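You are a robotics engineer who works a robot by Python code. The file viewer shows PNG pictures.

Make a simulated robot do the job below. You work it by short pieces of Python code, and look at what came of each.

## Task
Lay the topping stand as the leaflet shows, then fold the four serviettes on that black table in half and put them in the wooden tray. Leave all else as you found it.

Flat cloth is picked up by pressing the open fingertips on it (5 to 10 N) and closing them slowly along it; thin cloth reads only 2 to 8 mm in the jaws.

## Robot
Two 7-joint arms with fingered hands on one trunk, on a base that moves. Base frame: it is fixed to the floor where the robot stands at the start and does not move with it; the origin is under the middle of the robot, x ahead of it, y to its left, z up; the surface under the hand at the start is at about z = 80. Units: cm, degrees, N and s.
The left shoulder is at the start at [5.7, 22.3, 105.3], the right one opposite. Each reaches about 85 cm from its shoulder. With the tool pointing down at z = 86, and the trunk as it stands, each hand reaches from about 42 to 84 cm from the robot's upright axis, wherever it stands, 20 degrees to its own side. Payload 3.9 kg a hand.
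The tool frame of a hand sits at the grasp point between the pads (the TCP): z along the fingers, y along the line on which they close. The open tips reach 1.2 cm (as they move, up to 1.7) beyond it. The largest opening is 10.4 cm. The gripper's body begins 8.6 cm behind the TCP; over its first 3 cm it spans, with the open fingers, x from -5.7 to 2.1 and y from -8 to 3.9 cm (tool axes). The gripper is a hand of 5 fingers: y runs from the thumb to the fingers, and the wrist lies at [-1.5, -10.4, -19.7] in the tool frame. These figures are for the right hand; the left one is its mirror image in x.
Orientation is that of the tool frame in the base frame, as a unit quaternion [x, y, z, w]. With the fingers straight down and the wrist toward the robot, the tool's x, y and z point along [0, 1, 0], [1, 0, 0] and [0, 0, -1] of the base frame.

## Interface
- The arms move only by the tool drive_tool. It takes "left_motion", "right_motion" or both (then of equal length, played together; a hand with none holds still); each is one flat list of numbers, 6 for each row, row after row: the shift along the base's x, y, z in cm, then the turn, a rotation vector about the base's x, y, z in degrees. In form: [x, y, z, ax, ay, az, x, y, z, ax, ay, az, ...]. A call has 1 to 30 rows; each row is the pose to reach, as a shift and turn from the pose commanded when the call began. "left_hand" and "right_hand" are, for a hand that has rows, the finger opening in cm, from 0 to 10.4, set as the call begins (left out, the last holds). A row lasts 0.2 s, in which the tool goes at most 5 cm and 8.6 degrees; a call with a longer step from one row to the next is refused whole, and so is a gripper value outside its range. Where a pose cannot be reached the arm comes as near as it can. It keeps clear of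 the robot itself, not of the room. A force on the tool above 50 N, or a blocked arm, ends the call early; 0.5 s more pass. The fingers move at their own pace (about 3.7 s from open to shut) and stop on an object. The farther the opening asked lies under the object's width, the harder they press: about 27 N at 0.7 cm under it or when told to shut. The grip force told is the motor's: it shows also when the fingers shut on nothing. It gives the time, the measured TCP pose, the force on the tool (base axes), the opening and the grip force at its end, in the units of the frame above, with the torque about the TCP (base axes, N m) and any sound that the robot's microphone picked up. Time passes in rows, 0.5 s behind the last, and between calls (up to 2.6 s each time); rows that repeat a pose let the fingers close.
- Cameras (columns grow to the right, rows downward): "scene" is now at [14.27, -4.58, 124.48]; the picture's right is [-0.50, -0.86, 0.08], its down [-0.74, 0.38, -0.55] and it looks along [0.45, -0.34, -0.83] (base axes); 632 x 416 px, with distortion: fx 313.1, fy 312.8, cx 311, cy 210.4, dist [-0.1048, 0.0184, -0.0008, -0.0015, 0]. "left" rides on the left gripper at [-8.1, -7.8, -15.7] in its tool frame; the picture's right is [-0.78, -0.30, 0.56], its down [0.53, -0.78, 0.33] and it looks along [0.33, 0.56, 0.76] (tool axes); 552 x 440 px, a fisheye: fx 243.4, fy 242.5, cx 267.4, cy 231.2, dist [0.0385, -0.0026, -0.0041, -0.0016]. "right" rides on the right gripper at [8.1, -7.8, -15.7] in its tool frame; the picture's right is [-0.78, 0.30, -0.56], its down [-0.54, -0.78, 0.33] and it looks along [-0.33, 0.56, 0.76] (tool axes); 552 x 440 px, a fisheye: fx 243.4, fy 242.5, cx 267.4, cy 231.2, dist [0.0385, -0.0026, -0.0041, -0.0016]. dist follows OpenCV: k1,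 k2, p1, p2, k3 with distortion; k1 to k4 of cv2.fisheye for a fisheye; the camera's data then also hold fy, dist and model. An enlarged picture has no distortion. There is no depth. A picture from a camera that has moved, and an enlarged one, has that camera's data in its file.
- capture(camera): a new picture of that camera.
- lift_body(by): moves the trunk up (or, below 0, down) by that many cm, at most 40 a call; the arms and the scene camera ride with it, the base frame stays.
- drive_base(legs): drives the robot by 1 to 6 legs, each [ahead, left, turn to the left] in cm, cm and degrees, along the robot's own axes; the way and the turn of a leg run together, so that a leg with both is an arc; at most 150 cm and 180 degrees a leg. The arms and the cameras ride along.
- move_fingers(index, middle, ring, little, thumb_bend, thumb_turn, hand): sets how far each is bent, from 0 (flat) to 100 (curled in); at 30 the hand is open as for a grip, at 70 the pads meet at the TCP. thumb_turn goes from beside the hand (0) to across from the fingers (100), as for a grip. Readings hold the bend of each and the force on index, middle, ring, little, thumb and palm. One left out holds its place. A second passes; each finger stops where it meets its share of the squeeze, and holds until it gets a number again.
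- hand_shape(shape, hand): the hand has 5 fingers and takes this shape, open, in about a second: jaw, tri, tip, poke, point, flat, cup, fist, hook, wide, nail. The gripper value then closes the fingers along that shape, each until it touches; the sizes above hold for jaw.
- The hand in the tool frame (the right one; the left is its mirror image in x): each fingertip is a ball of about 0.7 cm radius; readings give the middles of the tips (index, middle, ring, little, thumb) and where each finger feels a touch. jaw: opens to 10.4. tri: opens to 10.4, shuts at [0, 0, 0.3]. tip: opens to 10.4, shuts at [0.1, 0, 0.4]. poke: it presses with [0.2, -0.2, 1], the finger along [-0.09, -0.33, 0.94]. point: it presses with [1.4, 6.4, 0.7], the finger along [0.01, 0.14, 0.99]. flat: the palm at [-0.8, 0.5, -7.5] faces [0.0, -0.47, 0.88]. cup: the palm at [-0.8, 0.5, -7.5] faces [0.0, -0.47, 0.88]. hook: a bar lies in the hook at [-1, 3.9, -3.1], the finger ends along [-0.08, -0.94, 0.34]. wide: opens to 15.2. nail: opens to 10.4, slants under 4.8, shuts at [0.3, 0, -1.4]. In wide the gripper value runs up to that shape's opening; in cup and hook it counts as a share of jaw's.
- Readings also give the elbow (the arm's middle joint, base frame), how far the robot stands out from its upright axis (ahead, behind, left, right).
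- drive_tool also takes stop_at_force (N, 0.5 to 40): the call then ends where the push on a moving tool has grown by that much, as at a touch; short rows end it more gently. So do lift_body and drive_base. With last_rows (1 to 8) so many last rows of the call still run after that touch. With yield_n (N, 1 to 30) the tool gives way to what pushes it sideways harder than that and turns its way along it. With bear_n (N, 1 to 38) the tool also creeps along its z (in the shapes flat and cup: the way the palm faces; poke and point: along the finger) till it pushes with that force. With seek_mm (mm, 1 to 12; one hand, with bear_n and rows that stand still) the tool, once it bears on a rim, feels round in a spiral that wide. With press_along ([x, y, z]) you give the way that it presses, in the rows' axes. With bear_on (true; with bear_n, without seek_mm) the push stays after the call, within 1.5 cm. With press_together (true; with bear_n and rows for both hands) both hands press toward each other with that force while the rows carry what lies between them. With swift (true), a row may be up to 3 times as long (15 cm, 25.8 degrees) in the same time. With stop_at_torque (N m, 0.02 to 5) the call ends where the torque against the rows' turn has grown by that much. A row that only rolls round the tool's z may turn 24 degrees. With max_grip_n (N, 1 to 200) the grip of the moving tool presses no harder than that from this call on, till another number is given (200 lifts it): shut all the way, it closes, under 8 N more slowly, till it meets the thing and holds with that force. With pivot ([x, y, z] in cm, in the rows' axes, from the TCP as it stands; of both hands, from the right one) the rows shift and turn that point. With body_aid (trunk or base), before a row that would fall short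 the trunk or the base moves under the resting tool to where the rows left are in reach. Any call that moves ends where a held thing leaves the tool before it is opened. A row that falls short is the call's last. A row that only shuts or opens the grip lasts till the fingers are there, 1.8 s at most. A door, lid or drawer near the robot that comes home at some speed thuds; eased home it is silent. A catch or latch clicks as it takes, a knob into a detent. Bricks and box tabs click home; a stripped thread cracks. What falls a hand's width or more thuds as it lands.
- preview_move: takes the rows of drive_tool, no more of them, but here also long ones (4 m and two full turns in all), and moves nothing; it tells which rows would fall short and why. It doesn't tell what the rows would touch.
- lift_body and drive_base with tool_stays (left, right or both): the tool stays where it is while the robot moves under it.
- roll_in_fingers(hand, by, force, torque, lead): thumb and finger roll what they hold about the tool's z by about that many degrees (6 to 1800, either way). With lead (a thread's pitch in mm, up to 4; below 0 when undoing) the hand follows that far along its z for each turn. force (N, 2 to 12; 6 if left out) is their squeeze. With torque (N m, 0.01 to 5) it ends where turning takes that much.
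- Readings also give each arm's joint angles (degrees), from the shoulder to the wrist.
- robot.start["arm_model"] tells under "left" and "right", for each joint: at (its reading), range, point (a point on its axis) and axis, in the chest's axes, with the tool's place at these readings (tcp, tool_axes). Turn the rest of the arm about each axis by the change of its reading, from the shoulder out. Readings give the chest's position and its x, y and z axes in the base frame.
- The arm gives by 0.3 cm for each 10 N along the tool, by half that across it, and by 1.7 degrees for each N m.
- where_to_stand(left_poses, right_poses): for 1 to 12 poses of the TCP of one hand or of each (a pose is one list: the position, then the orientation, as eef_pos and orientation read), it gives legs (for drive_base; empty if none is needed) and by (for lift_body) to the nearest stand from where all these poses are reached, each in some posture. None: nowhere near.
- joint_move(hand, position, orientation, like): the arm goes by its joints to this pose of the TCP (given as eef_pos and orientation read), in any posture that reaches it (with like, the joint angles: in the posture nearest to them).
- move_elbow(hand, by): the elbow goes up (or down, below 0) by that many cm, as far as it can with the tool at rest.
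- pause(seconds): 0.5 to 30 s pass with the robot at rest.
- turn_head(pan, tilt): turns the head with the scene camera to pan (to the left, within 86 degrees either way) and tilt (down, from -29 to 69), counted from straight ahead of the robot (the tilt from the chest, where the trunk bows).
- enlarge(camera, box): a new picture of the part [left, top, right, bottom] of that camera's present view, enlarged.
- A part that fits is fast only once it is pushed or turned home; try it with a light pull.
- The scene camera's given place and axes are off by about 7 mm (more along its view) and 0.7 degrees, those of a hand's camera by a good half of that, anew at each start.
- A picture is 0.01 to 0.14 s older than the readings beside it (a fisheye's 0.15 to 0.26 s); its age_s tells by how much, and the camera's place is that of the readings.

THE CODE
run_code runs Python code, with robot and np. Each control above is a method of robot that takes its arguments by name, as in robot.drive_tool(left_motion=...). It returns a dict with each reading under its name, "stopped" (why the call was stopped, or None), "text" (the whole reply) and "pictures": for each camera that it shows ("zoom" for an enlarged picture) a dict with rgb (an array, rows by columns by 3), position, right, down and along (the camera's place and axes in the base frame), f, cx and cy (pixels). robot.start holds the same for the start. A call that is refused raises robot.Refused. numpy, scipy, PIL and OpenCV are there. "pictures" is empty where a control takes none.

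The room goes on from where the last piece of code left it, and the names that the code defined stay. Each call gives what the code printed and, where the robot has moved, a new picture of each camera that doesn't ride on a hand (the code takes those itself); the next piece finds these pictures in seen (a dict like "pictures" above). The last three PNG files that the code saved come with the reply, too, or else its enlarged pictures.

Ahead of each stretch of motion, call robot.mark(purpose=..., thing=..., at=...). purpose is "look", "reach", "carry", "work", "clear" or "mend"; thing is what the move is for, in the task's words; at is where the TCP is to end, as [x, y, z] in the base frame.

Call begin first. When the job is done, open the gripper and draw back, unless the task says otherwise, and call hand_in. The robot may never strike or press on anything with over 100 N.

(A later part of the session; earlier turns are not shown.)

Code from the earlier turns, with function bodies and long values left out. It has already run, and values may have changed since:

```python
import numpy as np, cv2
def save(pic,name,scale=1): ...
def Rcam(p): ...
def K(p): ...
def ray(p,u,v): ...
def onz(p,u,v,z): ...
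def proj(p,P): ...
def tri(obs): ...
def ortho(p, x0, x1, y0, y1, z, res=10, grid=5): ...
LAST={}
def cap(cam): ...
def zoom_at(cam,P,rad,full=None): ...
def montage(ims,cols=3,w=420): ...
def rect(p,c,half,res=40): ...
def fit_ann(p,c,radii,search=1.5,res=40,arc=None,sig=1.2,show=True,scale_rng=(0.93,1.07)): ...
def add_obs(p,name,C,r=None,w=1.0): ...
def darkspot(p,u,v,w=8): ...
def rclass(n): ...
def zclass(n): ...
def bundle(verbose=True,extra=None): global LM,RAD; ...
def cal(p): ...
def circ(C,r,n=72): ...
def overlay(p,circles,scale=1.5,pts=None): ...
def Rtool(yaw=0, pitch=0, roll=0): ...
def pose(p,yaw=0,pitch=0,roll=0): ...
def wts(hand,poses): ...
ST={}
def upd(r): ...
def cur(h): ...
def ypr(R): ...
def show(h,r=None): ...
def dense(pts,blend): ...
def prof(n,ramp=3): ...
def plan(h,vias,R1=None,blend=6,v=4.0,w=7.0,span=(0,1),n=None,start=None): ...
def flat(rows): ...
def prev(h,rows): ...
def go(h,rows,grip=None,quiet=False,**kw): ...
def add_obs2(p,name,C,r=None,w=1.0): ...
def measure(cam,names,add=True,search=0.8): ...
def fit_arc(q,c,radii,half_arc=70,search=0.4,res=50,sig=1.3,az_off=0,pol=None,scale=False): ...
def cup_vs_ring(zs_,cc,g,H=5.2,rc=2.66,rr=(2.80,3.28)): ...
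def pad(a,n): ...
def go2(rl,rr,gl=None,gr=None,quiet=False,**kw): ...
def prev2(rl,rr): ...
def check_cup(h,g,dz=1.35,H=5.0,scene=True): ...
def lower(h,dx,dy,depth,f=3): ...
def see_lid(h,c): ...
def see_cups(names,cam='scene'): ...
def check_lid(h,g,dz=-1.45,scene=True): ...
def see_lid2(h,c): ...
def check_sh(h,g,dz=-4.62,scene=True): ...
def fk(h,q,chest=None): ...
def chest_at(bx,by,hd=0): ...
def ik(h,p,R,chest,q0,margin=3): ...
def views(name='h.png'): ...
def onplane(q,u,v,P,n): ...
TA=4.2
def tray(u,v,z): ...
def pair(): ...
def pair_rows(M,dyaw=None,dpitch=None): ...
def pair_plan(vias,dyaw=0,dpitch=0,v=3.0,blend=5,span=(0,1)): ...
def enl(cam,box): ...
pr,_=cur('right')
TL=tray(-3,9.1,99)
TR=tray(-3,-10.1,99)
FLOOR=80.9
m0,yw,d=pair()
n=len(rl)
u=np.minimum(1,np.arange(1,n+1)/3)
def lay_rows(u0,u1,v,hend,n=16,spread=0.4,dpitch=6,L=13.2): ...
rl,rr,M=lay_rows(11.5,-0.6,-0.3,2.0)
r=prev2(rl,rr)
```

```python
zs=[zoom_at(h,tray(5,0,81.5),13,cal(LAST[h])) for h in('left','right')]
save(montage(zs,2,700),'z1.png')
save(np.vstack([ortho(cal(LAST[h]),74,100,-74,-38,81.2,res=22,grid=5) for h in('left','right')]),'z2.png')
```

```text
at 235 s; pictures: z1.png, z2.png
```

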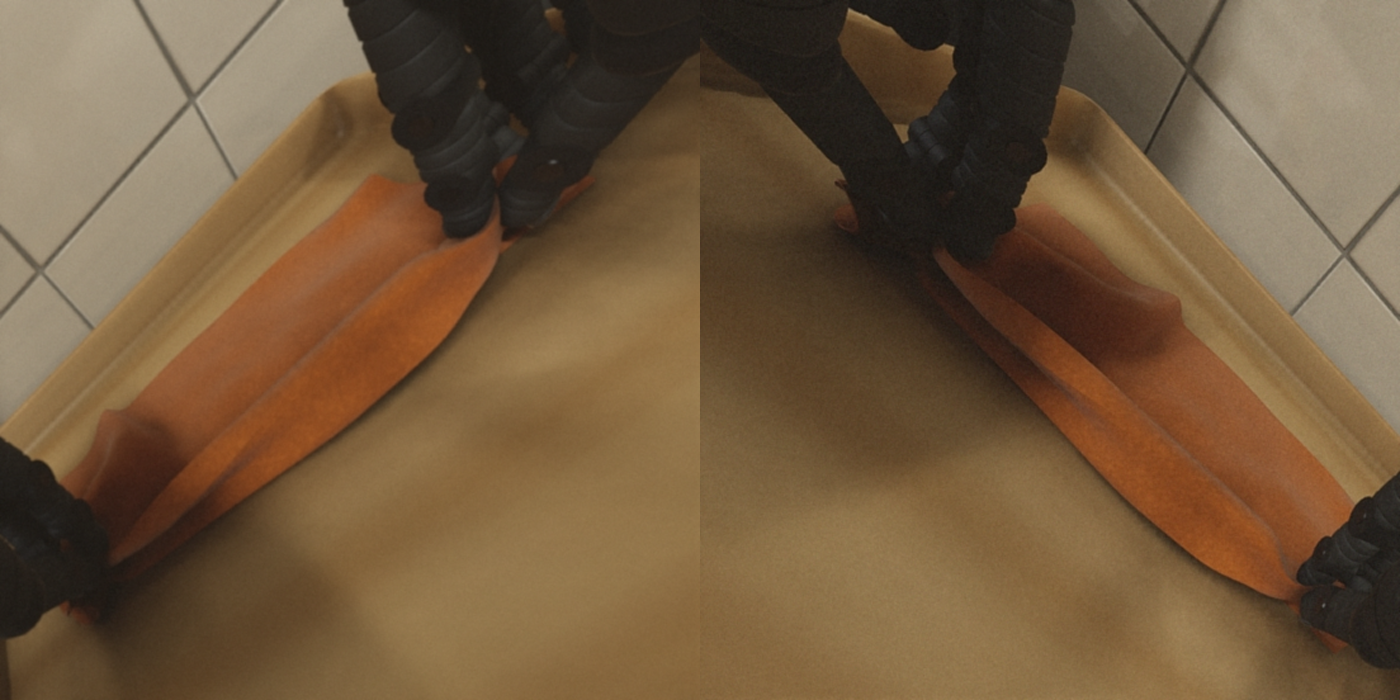

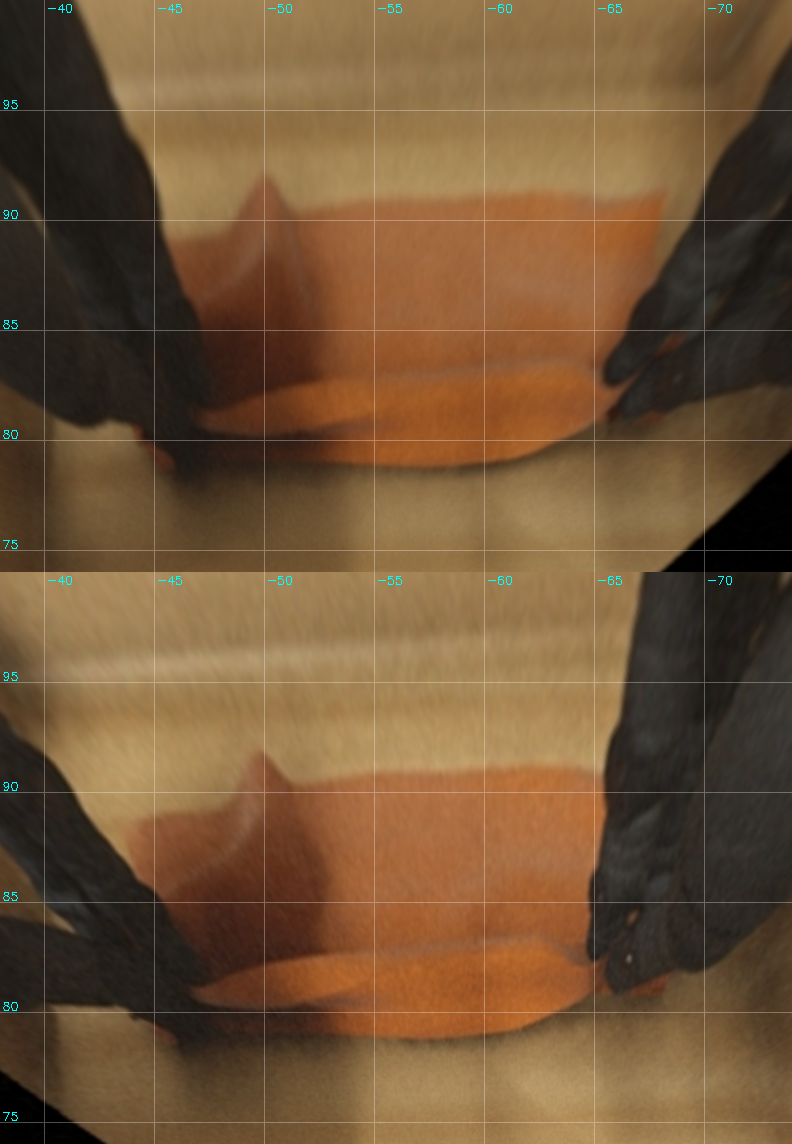

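```python
m0,yw,d=pair(); s=prof(7,2)
M=np.array([tray(-0.6-4.0*t,-0.3,m0[2]-0.15*t+0.4*np.sin(np.pi*t)) for t in s])
rl,rr=pair_rows(M); rl[:,1]+=0.25*s; rr[:,1]-=0.25*s
r=prev2(rl,rr)
if 'every row is in reach' in r['text']:
    go2(rl,rr); views()
    zs=[zoom_at(h,tray(2,0,81.5),13,cal(LAST[h])) for h in('left','right')]
    save(montage(zs,2,700),'z1.png')
    save(np.hstack([ortho(cal(LAST[h]),70,98,-74,-38,81.2,res=18,grid=5) for h in('left','right')]),'z2.png')
```

```text
preview 7 every row is in reach
left fingertips at the last pose, as now bent (base frame): [[76.7, -47.5, 82.4], [76.2, -45.4, 82.4], [73.6, -44.0, 89.0], [73.4, -42.8, 89.4], [75.8, -46.5, 82.4]]
right fingertips at the last pose, as now bent (base frame): [[77.5, -65.5, 82.4], [77.8, -67.2, 82.4], [78.0, -68.9, 82.8], [78.2, -70.4, 84.2], [76.8, -66.4, 82.1]]
t 237.9 stopped: None base [14.84, -56.67, 0.3] chest [16.38, -56.76, 106.01]
  left [ 75.94 -46.36  82.79] ypr [-6.11 19.72  3.7 ] F [0.3, 0.3, 0.2] w 0.0 grip 19.8 ff [0.1, 0.1, 0.1, 0.0, 0.0, 0.1] q [89.9, 36.2, -91.5, 105.8, 24.6, -67.3, 76.1]
  right [ 77.3  -66.27  82.69] ypr [15.9  19.18 -4.03] F [-0.3, -0.3, 0.3] w 0.0 grip 20.3 ff [0.0, 0.0, 0.1, 0.0, 0.1, 0.0] q [90.2, 38.2, -91.1, 102.4, 29.2, -55.9, 66.2]
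  >> ["left joints allow a turn about the tool's z of: [50.0, -120.0]", "right joints allow a turn about the tool's z of: [140.0, -40.0]"]
at 238 s; pictures: scene, h.png, z1.png, z2.png
```

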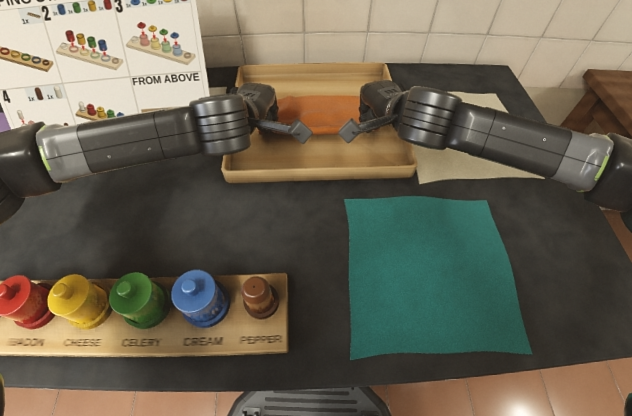

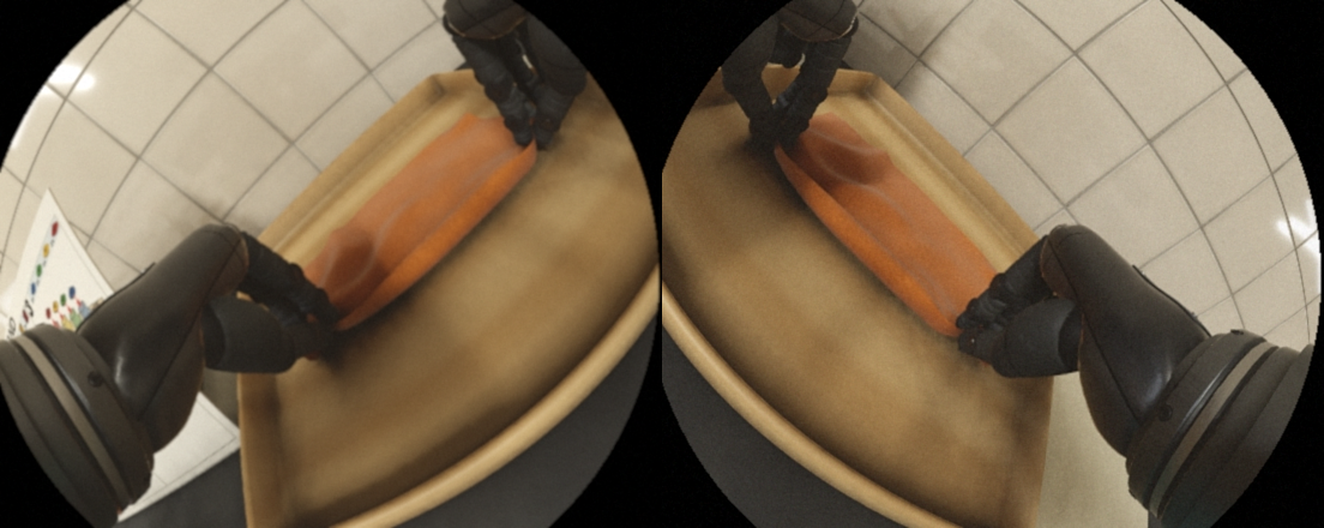

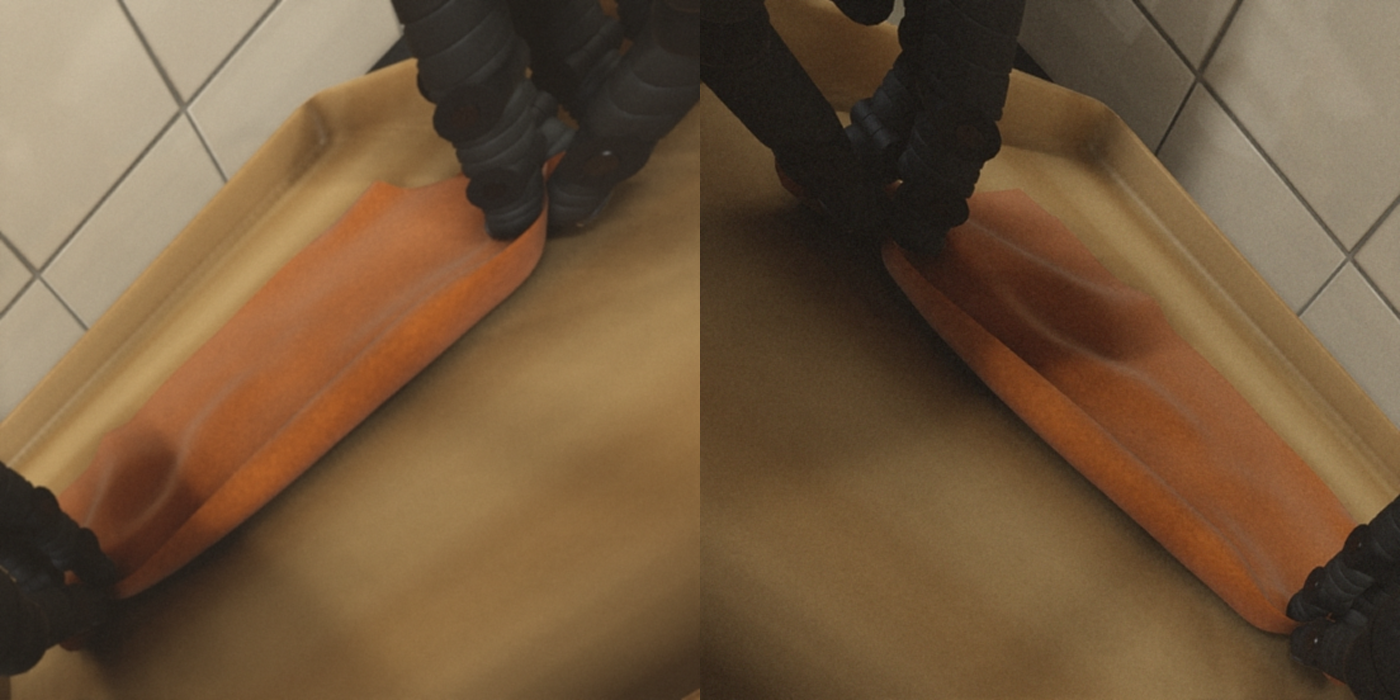

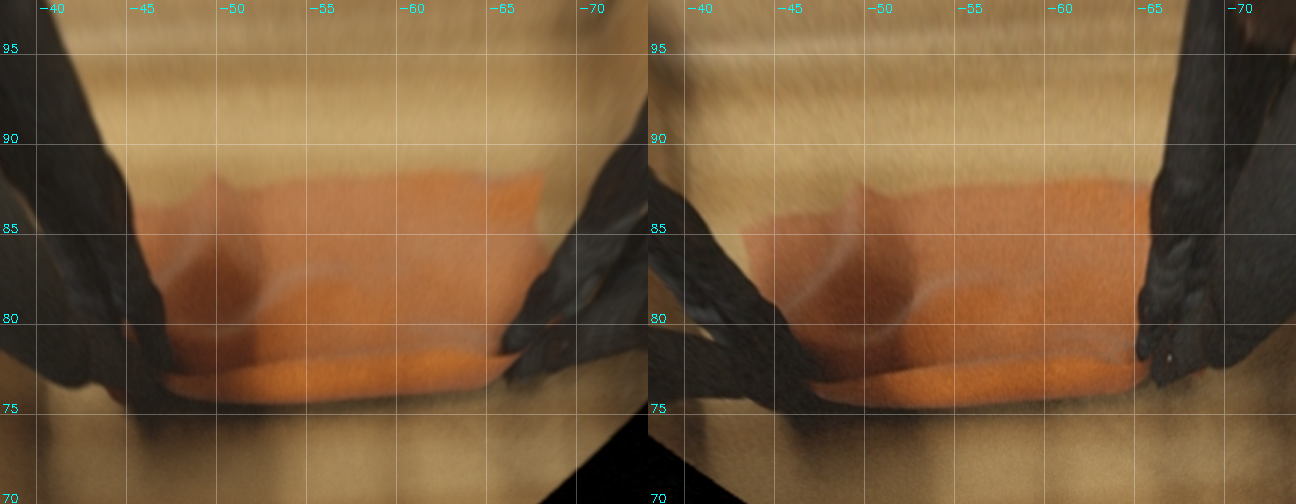

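```python
robot.mark(purpose='clear',thing='orange serviette',at=[62,-66,100])
Z1=np.zeros((1,6)); go2(Z1,Z1,3.2,3.2)
pl,_=cur('left'); pr,_=cur('right')
rl=plan('left',[pl+[-3,0,4.5],[62,-46,100]],Rtool(-3),blend=[3],v=3,span=(0.3,1))
rr=plan('right',[pr+[-3,0,4.5],[63,-67.5,100]],Rtool(12),blend=[3],n=len(rl),span=(0.3,1))
r=prev2(rl,rr)
if 'every row is in reach' in r['text']:
    go2(rl,rr); views()
    z=zoom_at('scene',tray(0,0,82),17,cal(cap('scene'))); save(z,'z.png',1.5)
    zs=[zoom_at(h,tray(1,0,81.5),14,cal(LAST[h])) for h in('left','right')]
    save(np.hstack([ortho(cal(q),68,96,-73,-39,81.2,res=20,grid=5) for q in zs]),'z2.png')
```

```text
t 239.2 stopped: None base [14.84, -56.67, 0.3] chest [16.36, -56.75, 106.02]
  left [ 75.92 -46.36  82.79] ypr [-6.11 19.72  3.7 ] F [0.0, 0.4, 0.9] w 3.2 grip 0.1 ff [0.0, 0.0, 0.1, 0.0, 0.9, 0.0] q [89.9, 36.2, -91.5, 105.8, 24.7, -67.3, 76.1]
  right [ 77.29 -66.27  82.69] ypr [15.9  19.18 -4.03] F [0.1, -0.5, 0.1] w 3.2 grip 0.1 ff [0.0, 0.0, 0.0, 0.1, 0.0, 0.0] q [90.1, 38.2, -91.1, 102.4, 29.2, -55.9, 66.2]
  >> ["left joints allow a turn about the tool's z of: [50.0, -120.0]", "right joints allow a turn about the tool's z of: [140.0, -40.0]"]
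preview 11 every row is in reach
left fingertips at the last pose, as now bent (base frame): [[64.3, -47.0, 99.5], [64.5, -45.2, 99.5], [61.5, -43.5, 105.5], [61.5, -42.3, 106.2], [59.6, -45.9, 99.6]]
right fingertips at the last pose, as now bent (base frame): [[65.3, -66.4, 99.6], [65.5, -68.1, 99.6], [65.8, -69.7, 100.0], [66.3, -71.2, 101.2], [60.7, -68.0, 99.7]]
t 241.8 stopped: None base [14.84, -56.67, 0.3] chest [16.29, -56.75, 106.09]
  left [ 62.03 -46.01  99.99] ypr [-3.08 -0.01  0.32] F [0.2, -0.2, -0.1] w 3.11 grip 0.0 ff [0.1, 0.1, 0.1, 0.0, 0.0, 0.0] q [111.1, 38.4, -75.2, 118.0, 72.4, -95.9, 72.8]
  right [ 63.04 -67.49 100.05] ypr [11.77  0.14 -0.18] F [0.2, -0.2, 0.0] w 3.2 grip 0.1 ff [0.0, 0.0, 0.0, 0.1, 0.0, 0.0] q [114.0, 42.0, -79.2, 116.7, 75.5, -86.9, 63.4]
  >> ["left joints allow a turn about the tool's z of: [210.0, -140.0]", "right joints allow a turn about the tool's z of: [150.0, -200.0]"]
at 242 s; pictures: scene, h.png, z.png, z2.png
```

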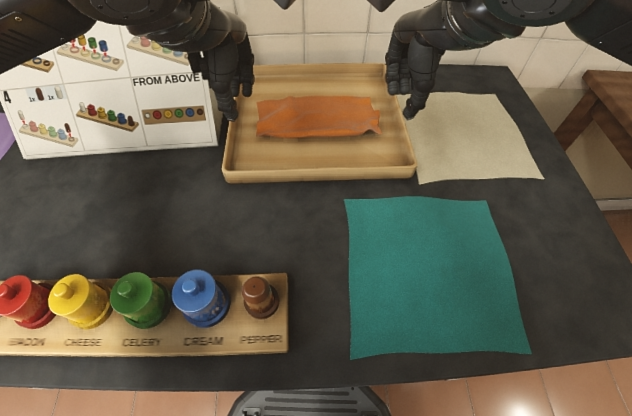

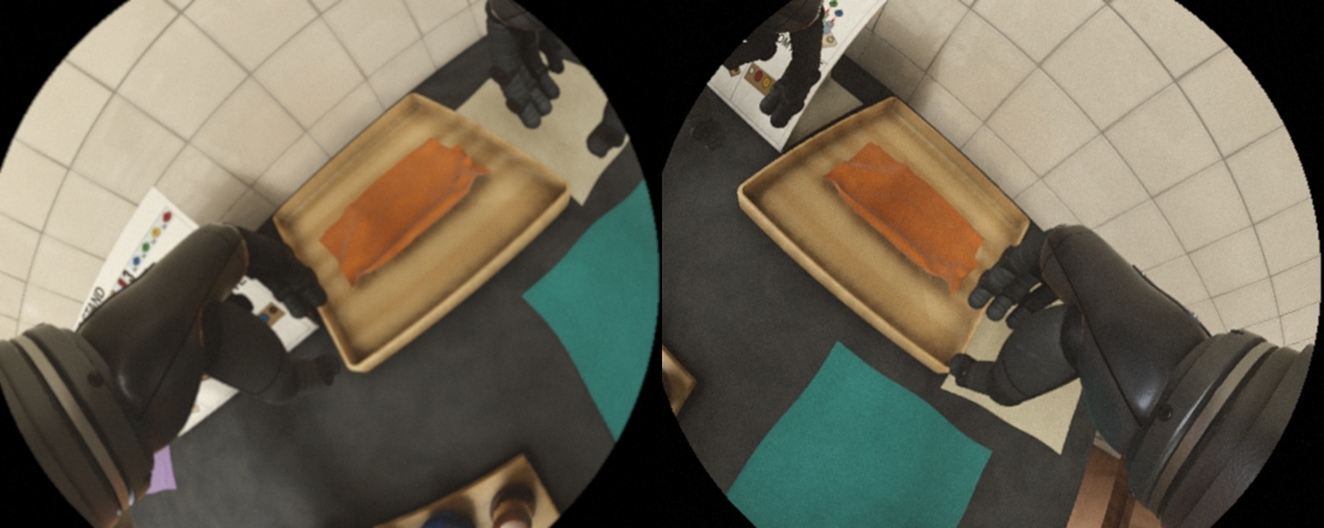

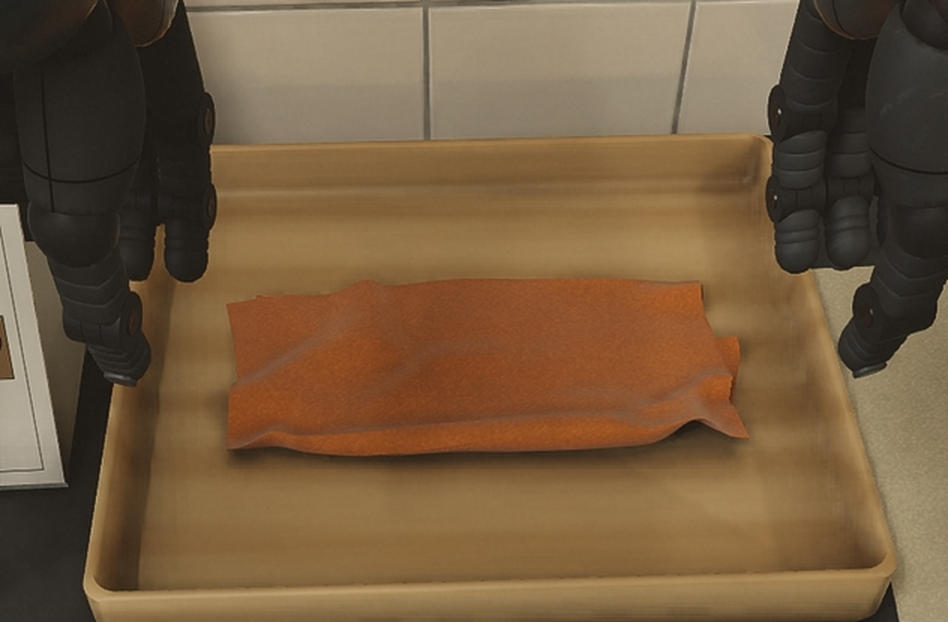

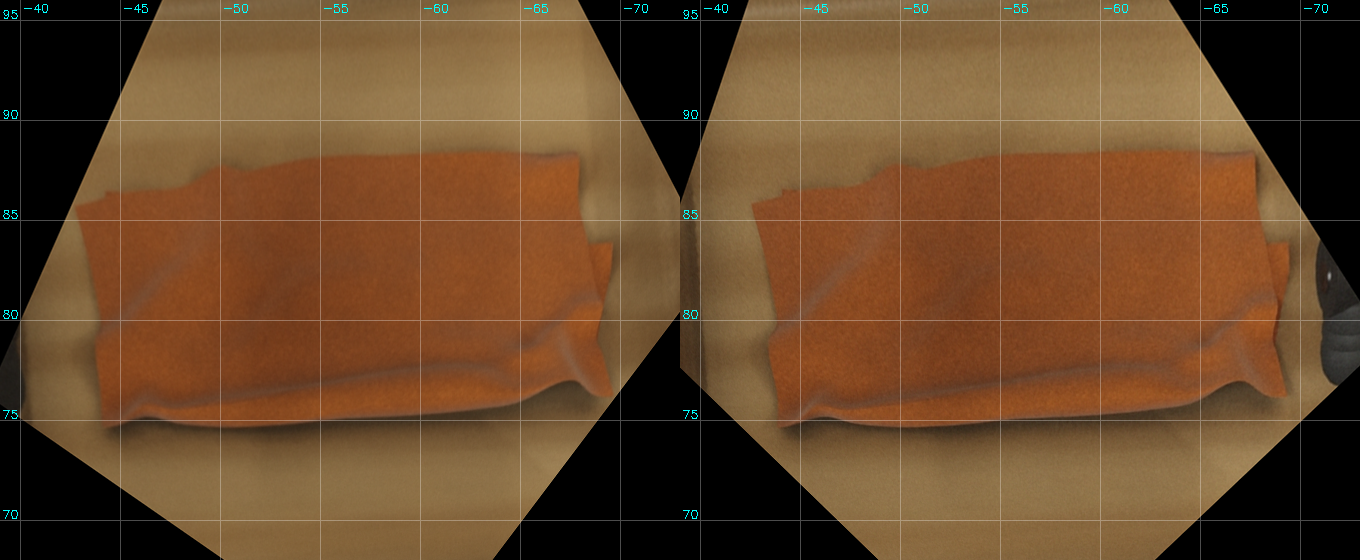

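```python
zs=[zoom_at(h,[82,-68.5,81.3],7,cal(LAST[h])) for h in('left','right','scene')]+[zoom_at(h,[81,-45,81.3],7,cal(LAST[h])) for h in('left','right','scene')]
save(montage(zs,3,552),'z.png')
```

```text
at 242 s; pictures: z.png
```

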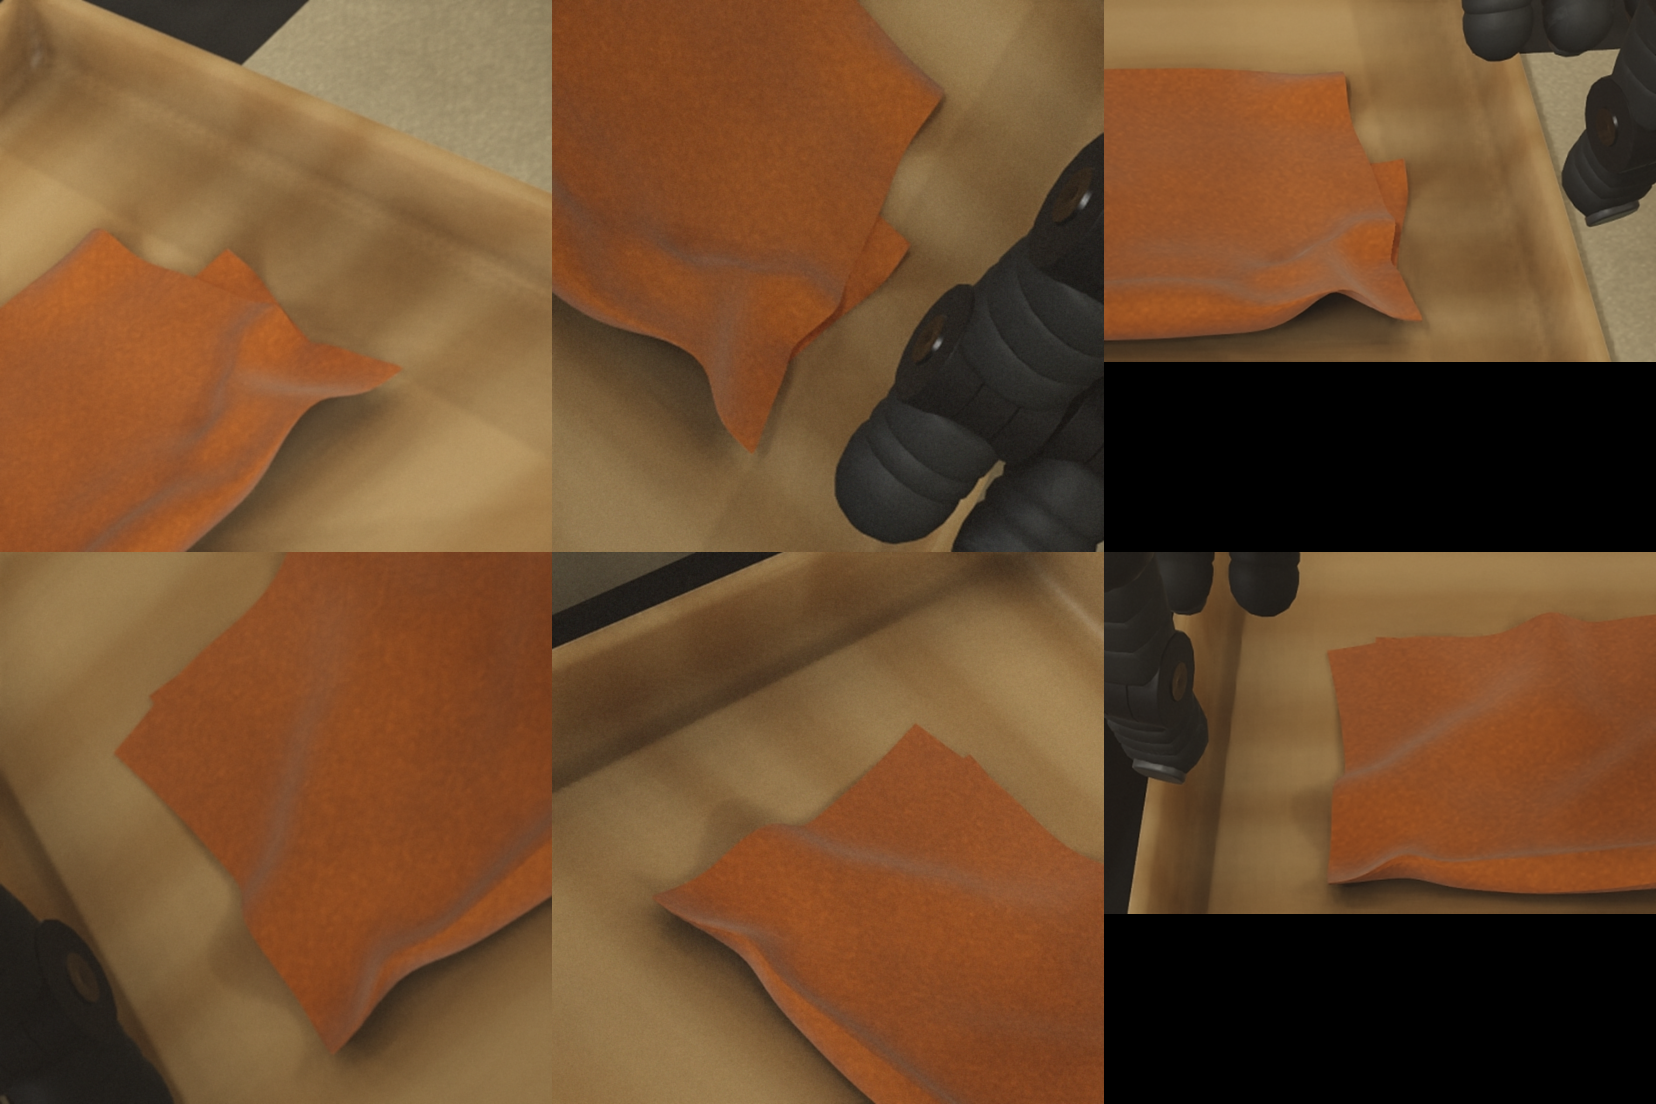

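```python
k=1
print('top R',tri([(cal(zs[0]),101,229),(cal(zs[1]),944-552,95),(cal(zs[2]),(1345-1104)*632/552,73*632/552)]))
print('bot R',tri([(cal(zs[0]),229,250),(cal(zs[1]),910-552,246),(cal(zs[2]),(1406-1104)*632/552,160*632/552)]))
print('crease R',tri([(cal(zs[0]),403,370),(cal(zs[1]),752-552,453),(cal(zs[2]),(1422-1104)*632/552,320*632/552)]))
print('top L',tri([(cal(zs[3]),115,753-552),(cal(zs[4]),916-552,724-552),(cal(zs[5]),(1328-1104)*632/552,(651-552)*632/552)]))
print('crease L',tri([(cal(zs[3]),335,1053-552),(cal(zs[4]),656-552,899-552),(cal(zs[5]),(1330-1104)*632/552,(884-552)*632/552)]))
```

```text
top R (array([ 87.69, -67.68,  81.78]), [0.08, 0.1, 0.06])
bot R (array([ 83.21, -69.32,  81.87]), [0.05, 0.07, 0.07])
crease R (array([ 75.4 , -69.1 ,  82.35]), [0.03, 0.06, 0.04])
top L (array([ 85.49, -42.75,  81.44]), [0.07, 0.08, 0.03])
crease L (array([ 74.14, -44.38,  82.  ]), [0.06, 0.07, 0.03])
at 242 s; pictures: none, as the robot has not moved
```

```python
robot.mark(purpose='mend',thing='orange serviette',at=[86.7,-65.4,81.9])
rr=plan('right',[[86.7,-65.4,92],[86.7,-65.4,83.0]],Rtool(5),blend=[6],v=3.2,span=(0,0.7)); r=prev('right',rr)
assert 'every row is in reach' in r['text']
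go('right',rr,2.8)
r=go('right',np.array([[0,0,-0.5,0,0,0]]+[[0,0,-0.7,0,0,0]]*4),bear_n=6)
r=go('right',np.zeros((4,6)),0,bear_n=6,max_grip_n=14); print(ST['right_fingertips'],ST['right_bend'])
zz=[zoom_at(h,cur('right')[0]+[-1,0,0],6,cal(cap(h))) for h in('left','right','scene')]; save(montage(zz,3,520),'z.png')
```

```text
preview right 14 every row is in reach
right fingertips at the last pose, as now bent (base frame): [[88.9, -64.6, 82.6], [89.1, -66.3, 82.6], [89.2, -67.9, 83.0], [89.5, -69.5, 84.2], [84.3, -65.6, 82.7]]
t 245.0 stopped: None base [14.84, -56.67, 0.3] chest [16.39, -56.71, 106.06]
  right [ 86.75 -65.36  82.96] ypr [ 5.11 -0.01 -0.16] F [0.1, -0.4, 0.0] w 2.81 grip 0.1 ff [0.1, 0.0, 0.0, 0.1, 0.0, 0.0] q [96.0, 16.4, -88.5, 57.4, 62.5, -59.8, 43.1]
  >> ["right joints allow a turn about the tool's z of: [60.0, -50.0]"]
t 246.2 stopped: None base [14.84, -56.67, 0.3] chest [16.26, -56.7, 106.08]
  right [ 86.74 -65.31  81.85] ypr [ 5.11 -0.01 -0.16] F [-0.6, -0.8, 7.1] w 2.84 grip 0.0 ff [0.1, 0.1, 0.0, 0.0, 0.0, 0.1] q [94.7, 16.1, -88.5, 56.6, 61.8, -58.7, 43.1]
  >> ["right joints allow a turn about the tool's z of: [60.0, -50.0]"]
t 248.8 stopped: None base [14.84, -56.67, 0.3] chest [16.31, -56.7, 106.07]
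  right [ 86.73 -65.33  81.86] ypr [ 5.11  0.15 -0.17] F [0.5, -0.5, 4.7] w 0.0 grip 14.0 ff [0.0, 0.0, 0.1, 0.1, 0.0, 0.0] q [94.7, 16.4, -88.5, 57.2, 61.4, -58.7, 43.5]
  >> ["right joints allow a turn about the tool's z of: [60.0, -50.0]"]
[[0.84, 0.42, 0.52], [-0.99, -0.14, 0.25], [-2.65, 0.03, 0.02], [-4.3, 0.25, -1.22], [-0.02, -0.08, 0.31]] [69.0, 72.0, 72.0, 72.0, 70.0, 100.0]
at 249 s; pictures: scene, z.png
```

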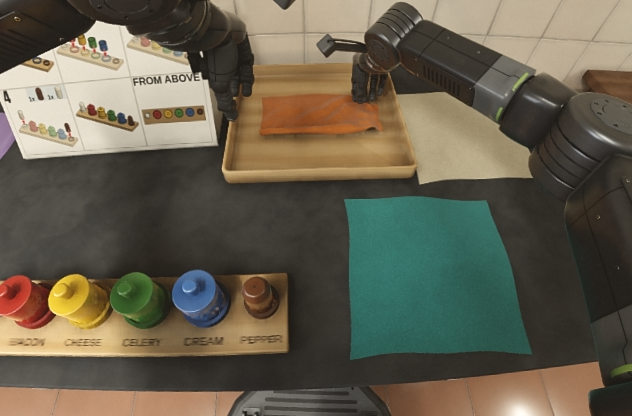

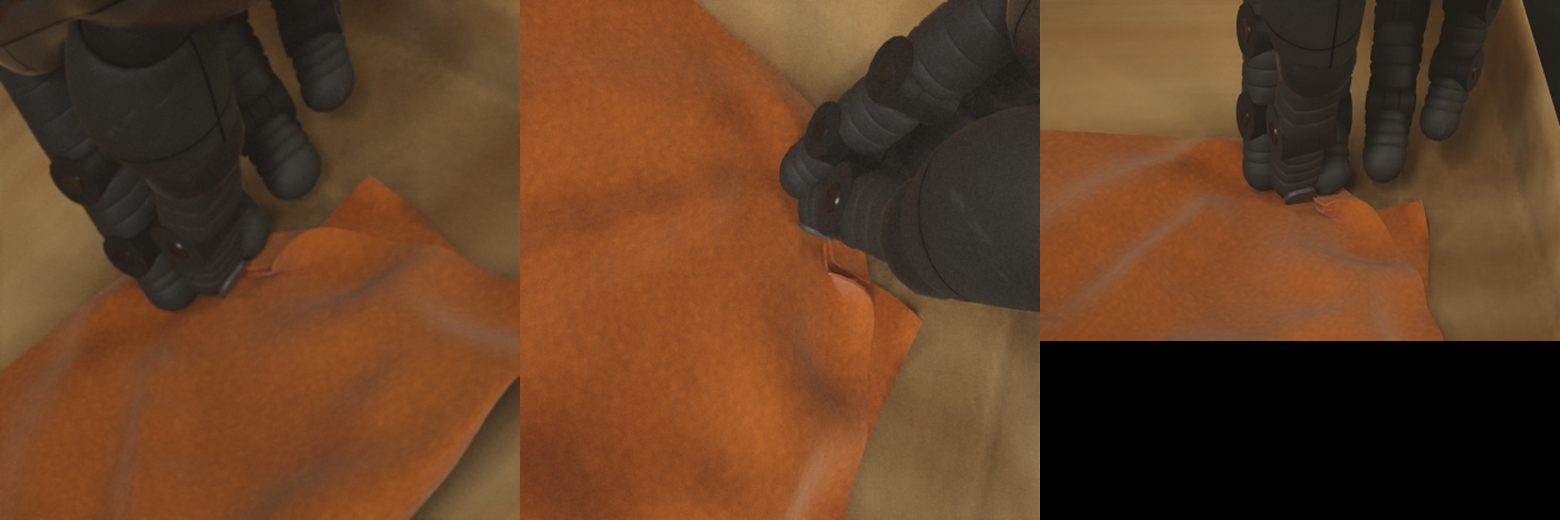

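```python
p,_=cur('right')
rr=plan('right',[p+[-0.5,0,3],p+[-4,-0.5,7]],None,blend=[2],v=1.3); go('right',rr); print(ST['right_fingertips'])
views(); zz=[zoom_at(h,[82,-64,84],10,cal(cap(h))) for h in('left','right','scene')]; save(montage(zz,3,520),'z.png')
```

```text
t 251.0 stopped: None base [14.84, -56.67, 0.3] chest [16.37, -56.72, 106.06]
  right [ 82.71 -65.86  88.51] ypr [ 4.94 -0.01 -0.16] F [0.3, -0.3, 0.2] w 0.0 grip 2.6 ff [0.0, 0.0, 0.0, 0.0, 0.1, 0.0] q [100.0, 23.2, -85.7, 72.6, 62.0, -68.7, 48.7]
  >> ["right joints allow a turn about the tool's z of: [80.0, -70.0]"]
[[0.68, 0.44, 0.47], [-1.16, 0.26, 0.31], [-2.74, 0.26, -0.02], [-4.28, 0.57, -1.2], [-0.14, -0.32, 0.29]]
at 251 s; pictures: scene, h.png, z.png
```

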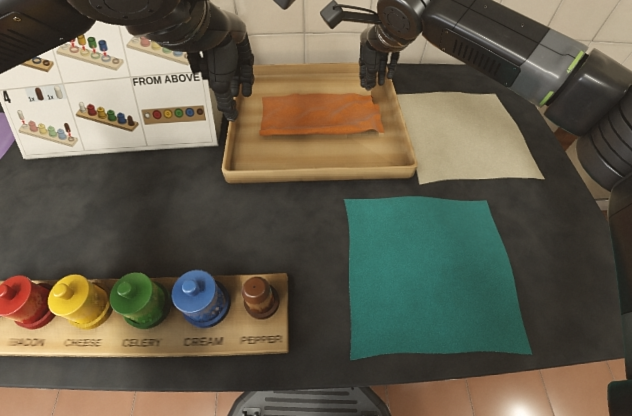

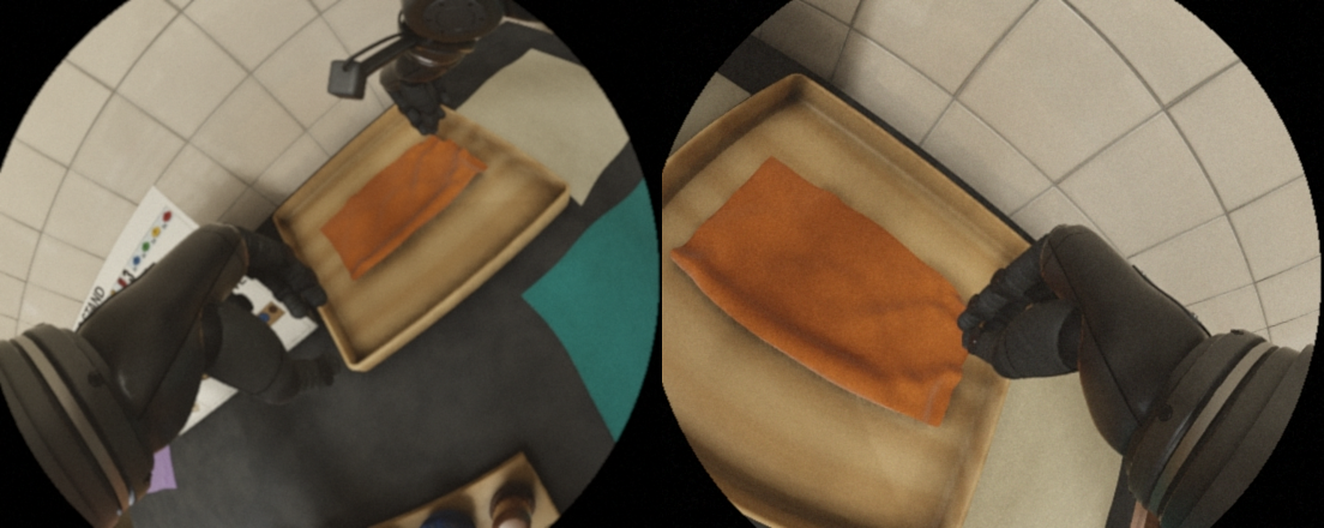

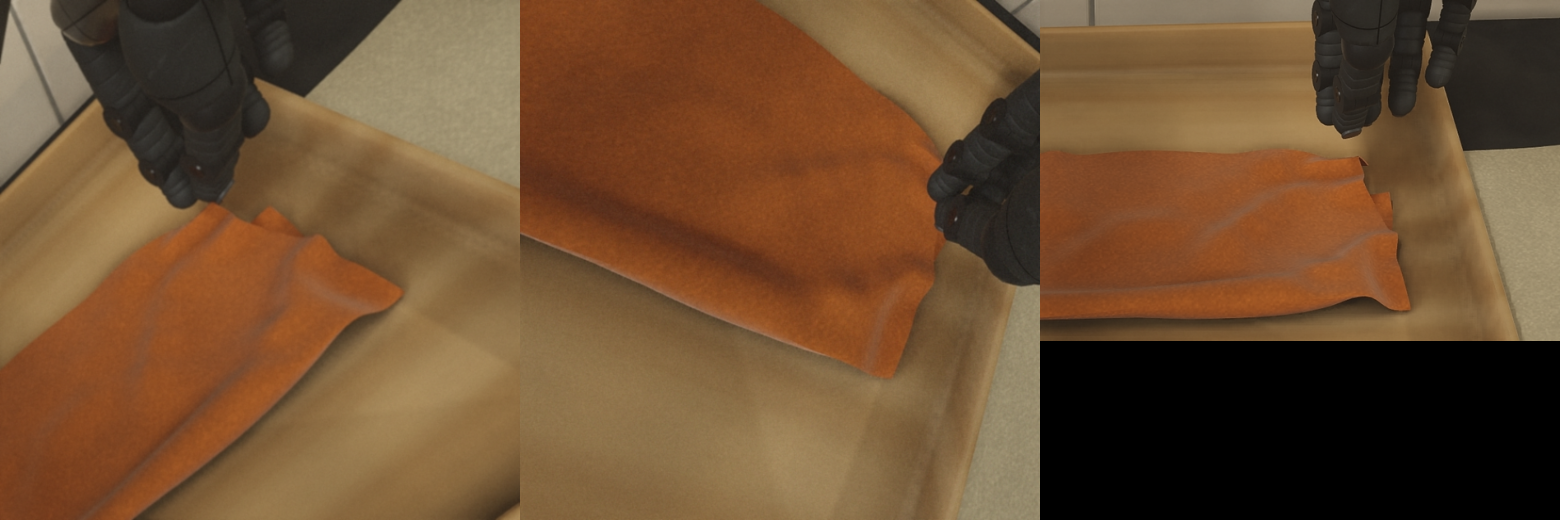

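```python
zs=[zoom_at(h,tray(0,0,81.5),15,cal(LAST[h])) for h in('left','scene')]
save(np.hstack([ortho(cal(q),70,94,-73,-39,81.6,res=20,grid=5) for q in zs]),'z2.png')
zz=[zoom_at(h,[84,-68.5,81.7],4,cal(LAST[h])) for h in('left','scene')]+[zoom_at(h,[84,-45,81.7],4,cal(LAST[h])) for h in('left','right')]; save(montage(zz,2,552),'z.png')
```

```text
at 251 s; pictures: z2.png, z.png
```

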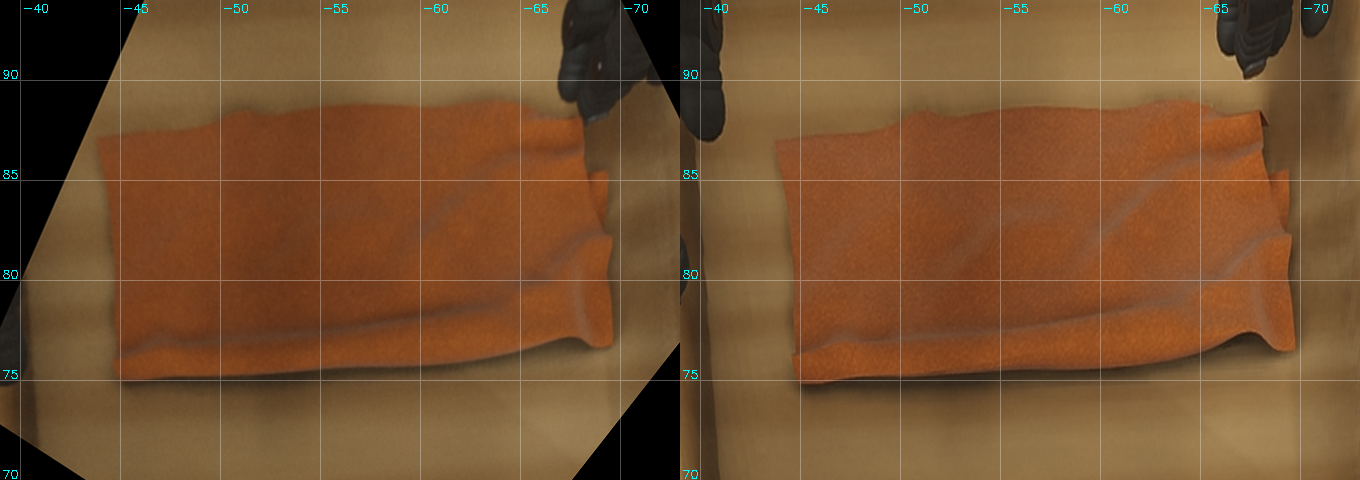

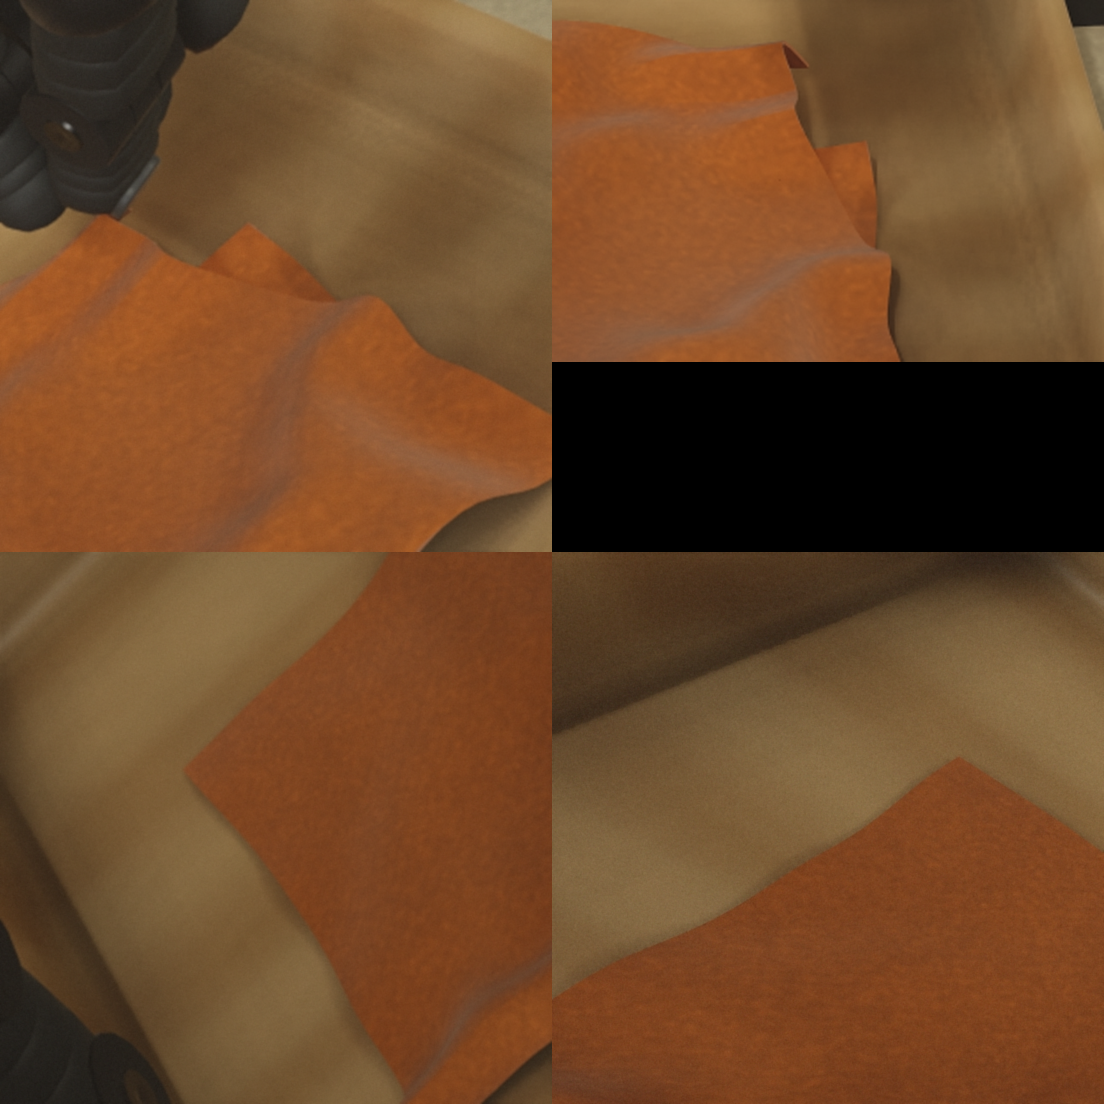

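```python
PL=np.array([47.9,-65.0,82.3]); PR=np.array([48.4,-85.0,82.3]); YW=1.5
robot.mark(purpose='reach',thing='teal serviette',at=[48.4,-85.0,81.3])
r=upd(robot.hand_shape(shape='jaw',hand='left'))
B=np.array(ST['robot x, y, heading']); dB=np.array([7.0-B[0],-66-B[1],0])
pr,_=cur('right')
rr=plan('right',[pr+[-5,-3,5],PR-dB+[0,0,8]],Rtool(YW+7),blend=[5],v=4)
rl=plan('left',[PL-dB+[0,0,8]],Rtool(YW-7),n=len(rr))
r=prev2(rl,rr); assert 'every row is in reach' in r['text']
go2(rl,rr,4.8,4.8)
def drive_to(x,y,hd=None):
    B=np.array(ST['robot x, y, heading']); a=np.radians(B[2]); dx,dy=x-B[0],y-B[1]
    r=upd(robot.drive_base(legs=[[float(dx*np.cos(a)+dy*np.sin(a)),float(-dx*np.sin(a)+dy*np.cos(a)),0.0 if hd is None else float(hd-B[2])]])); show(['left','right'],r); return r
drive_to(7,-66)
views()
save(np.hstack([ortho(cal(LAST[h]),30,66,-92,-56,80.3,res=18,grid=5) for h in('left','right')]),'z2.png')
```

```text
preview 11 every row is in reach
left fingertips at the last pose, as now bent (base frame): [[61.3, -56.9, 90.0], [61.7, -55.2, 89.9], [61.1, -53.5, 90.2], [61.1, -51.7, 91.8], [49.8, -55.1, 90.1]]
right fingertips at the last pose, as now bent (base frame): [[56.5, -75.0, 89.9], [56.6, -76.8, 90.0], [56.9, -78.4, 90.3], [57.4, -79.9, 91.5], [55.8, -75.9, 90.1]]
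t 255.5 stopped: None base [14.84, -56.67, 0.3] chest [16.21, -56.86, 106.16]
  left [ 55.7  -55.68  90.32] ypr [-5.84 -0.06 -0.41] F [0.1, 0.0, 0.0] w 4.81 grip 0.2 ff [0.0, 0.0, 0.1, 0.0, 0.0, 0.0] q [102.6, 23.2, -83.6, 127.0, 60.1, -98.0, 94.1]
  right [ 56.22 -75.76  90.36] ypr [ 8.19 -0.24  0.1 ] F [0.5, -0.5, 0.2] w 4.75 grip 0.0 ff [0.0, 0.0, 0.0, 0.0, 0.0, 0.1] q [103.0, 63.3, -82.8, 138.3, 64.9, -81.6, 68.5]
  >> ["left joints allow a turn about the tool's z of: [250.0, -110.0]", "right joints allow a turn about the tool's z of: [100.0, -230.0]"]
t 257.2 stopped: None base [6.18, -66.45, 0.5] chest [8.2, -66.32, 106.16]
  left [ 47.7  -65.2   90.37] ypr [-5.84  0.01 -0.16] F [-0.2, -0.3, -0.1] w 4.81 grip 0.0 ff [0.0, 0.1, 0.0, 0.1, 0.1, 0.0] q [102.7, 22.9, -83.6, 126.8, 60.1, -98.2, 94.2]
  right [ 48.19 -85.18  90.38] ypr [8.19 0.02 0.32] F [-0.1, 0.0, -0.5] w 4.75 grip 0.0 ff [0.0, 0.0, 0.0, 0.0, 0.0, 0.0] q [102.9, 63.4, -82.8, 138.4, 64.8, -81.4, 68.7]
at 257 s; pictures: scene, h.png, z2.png
```

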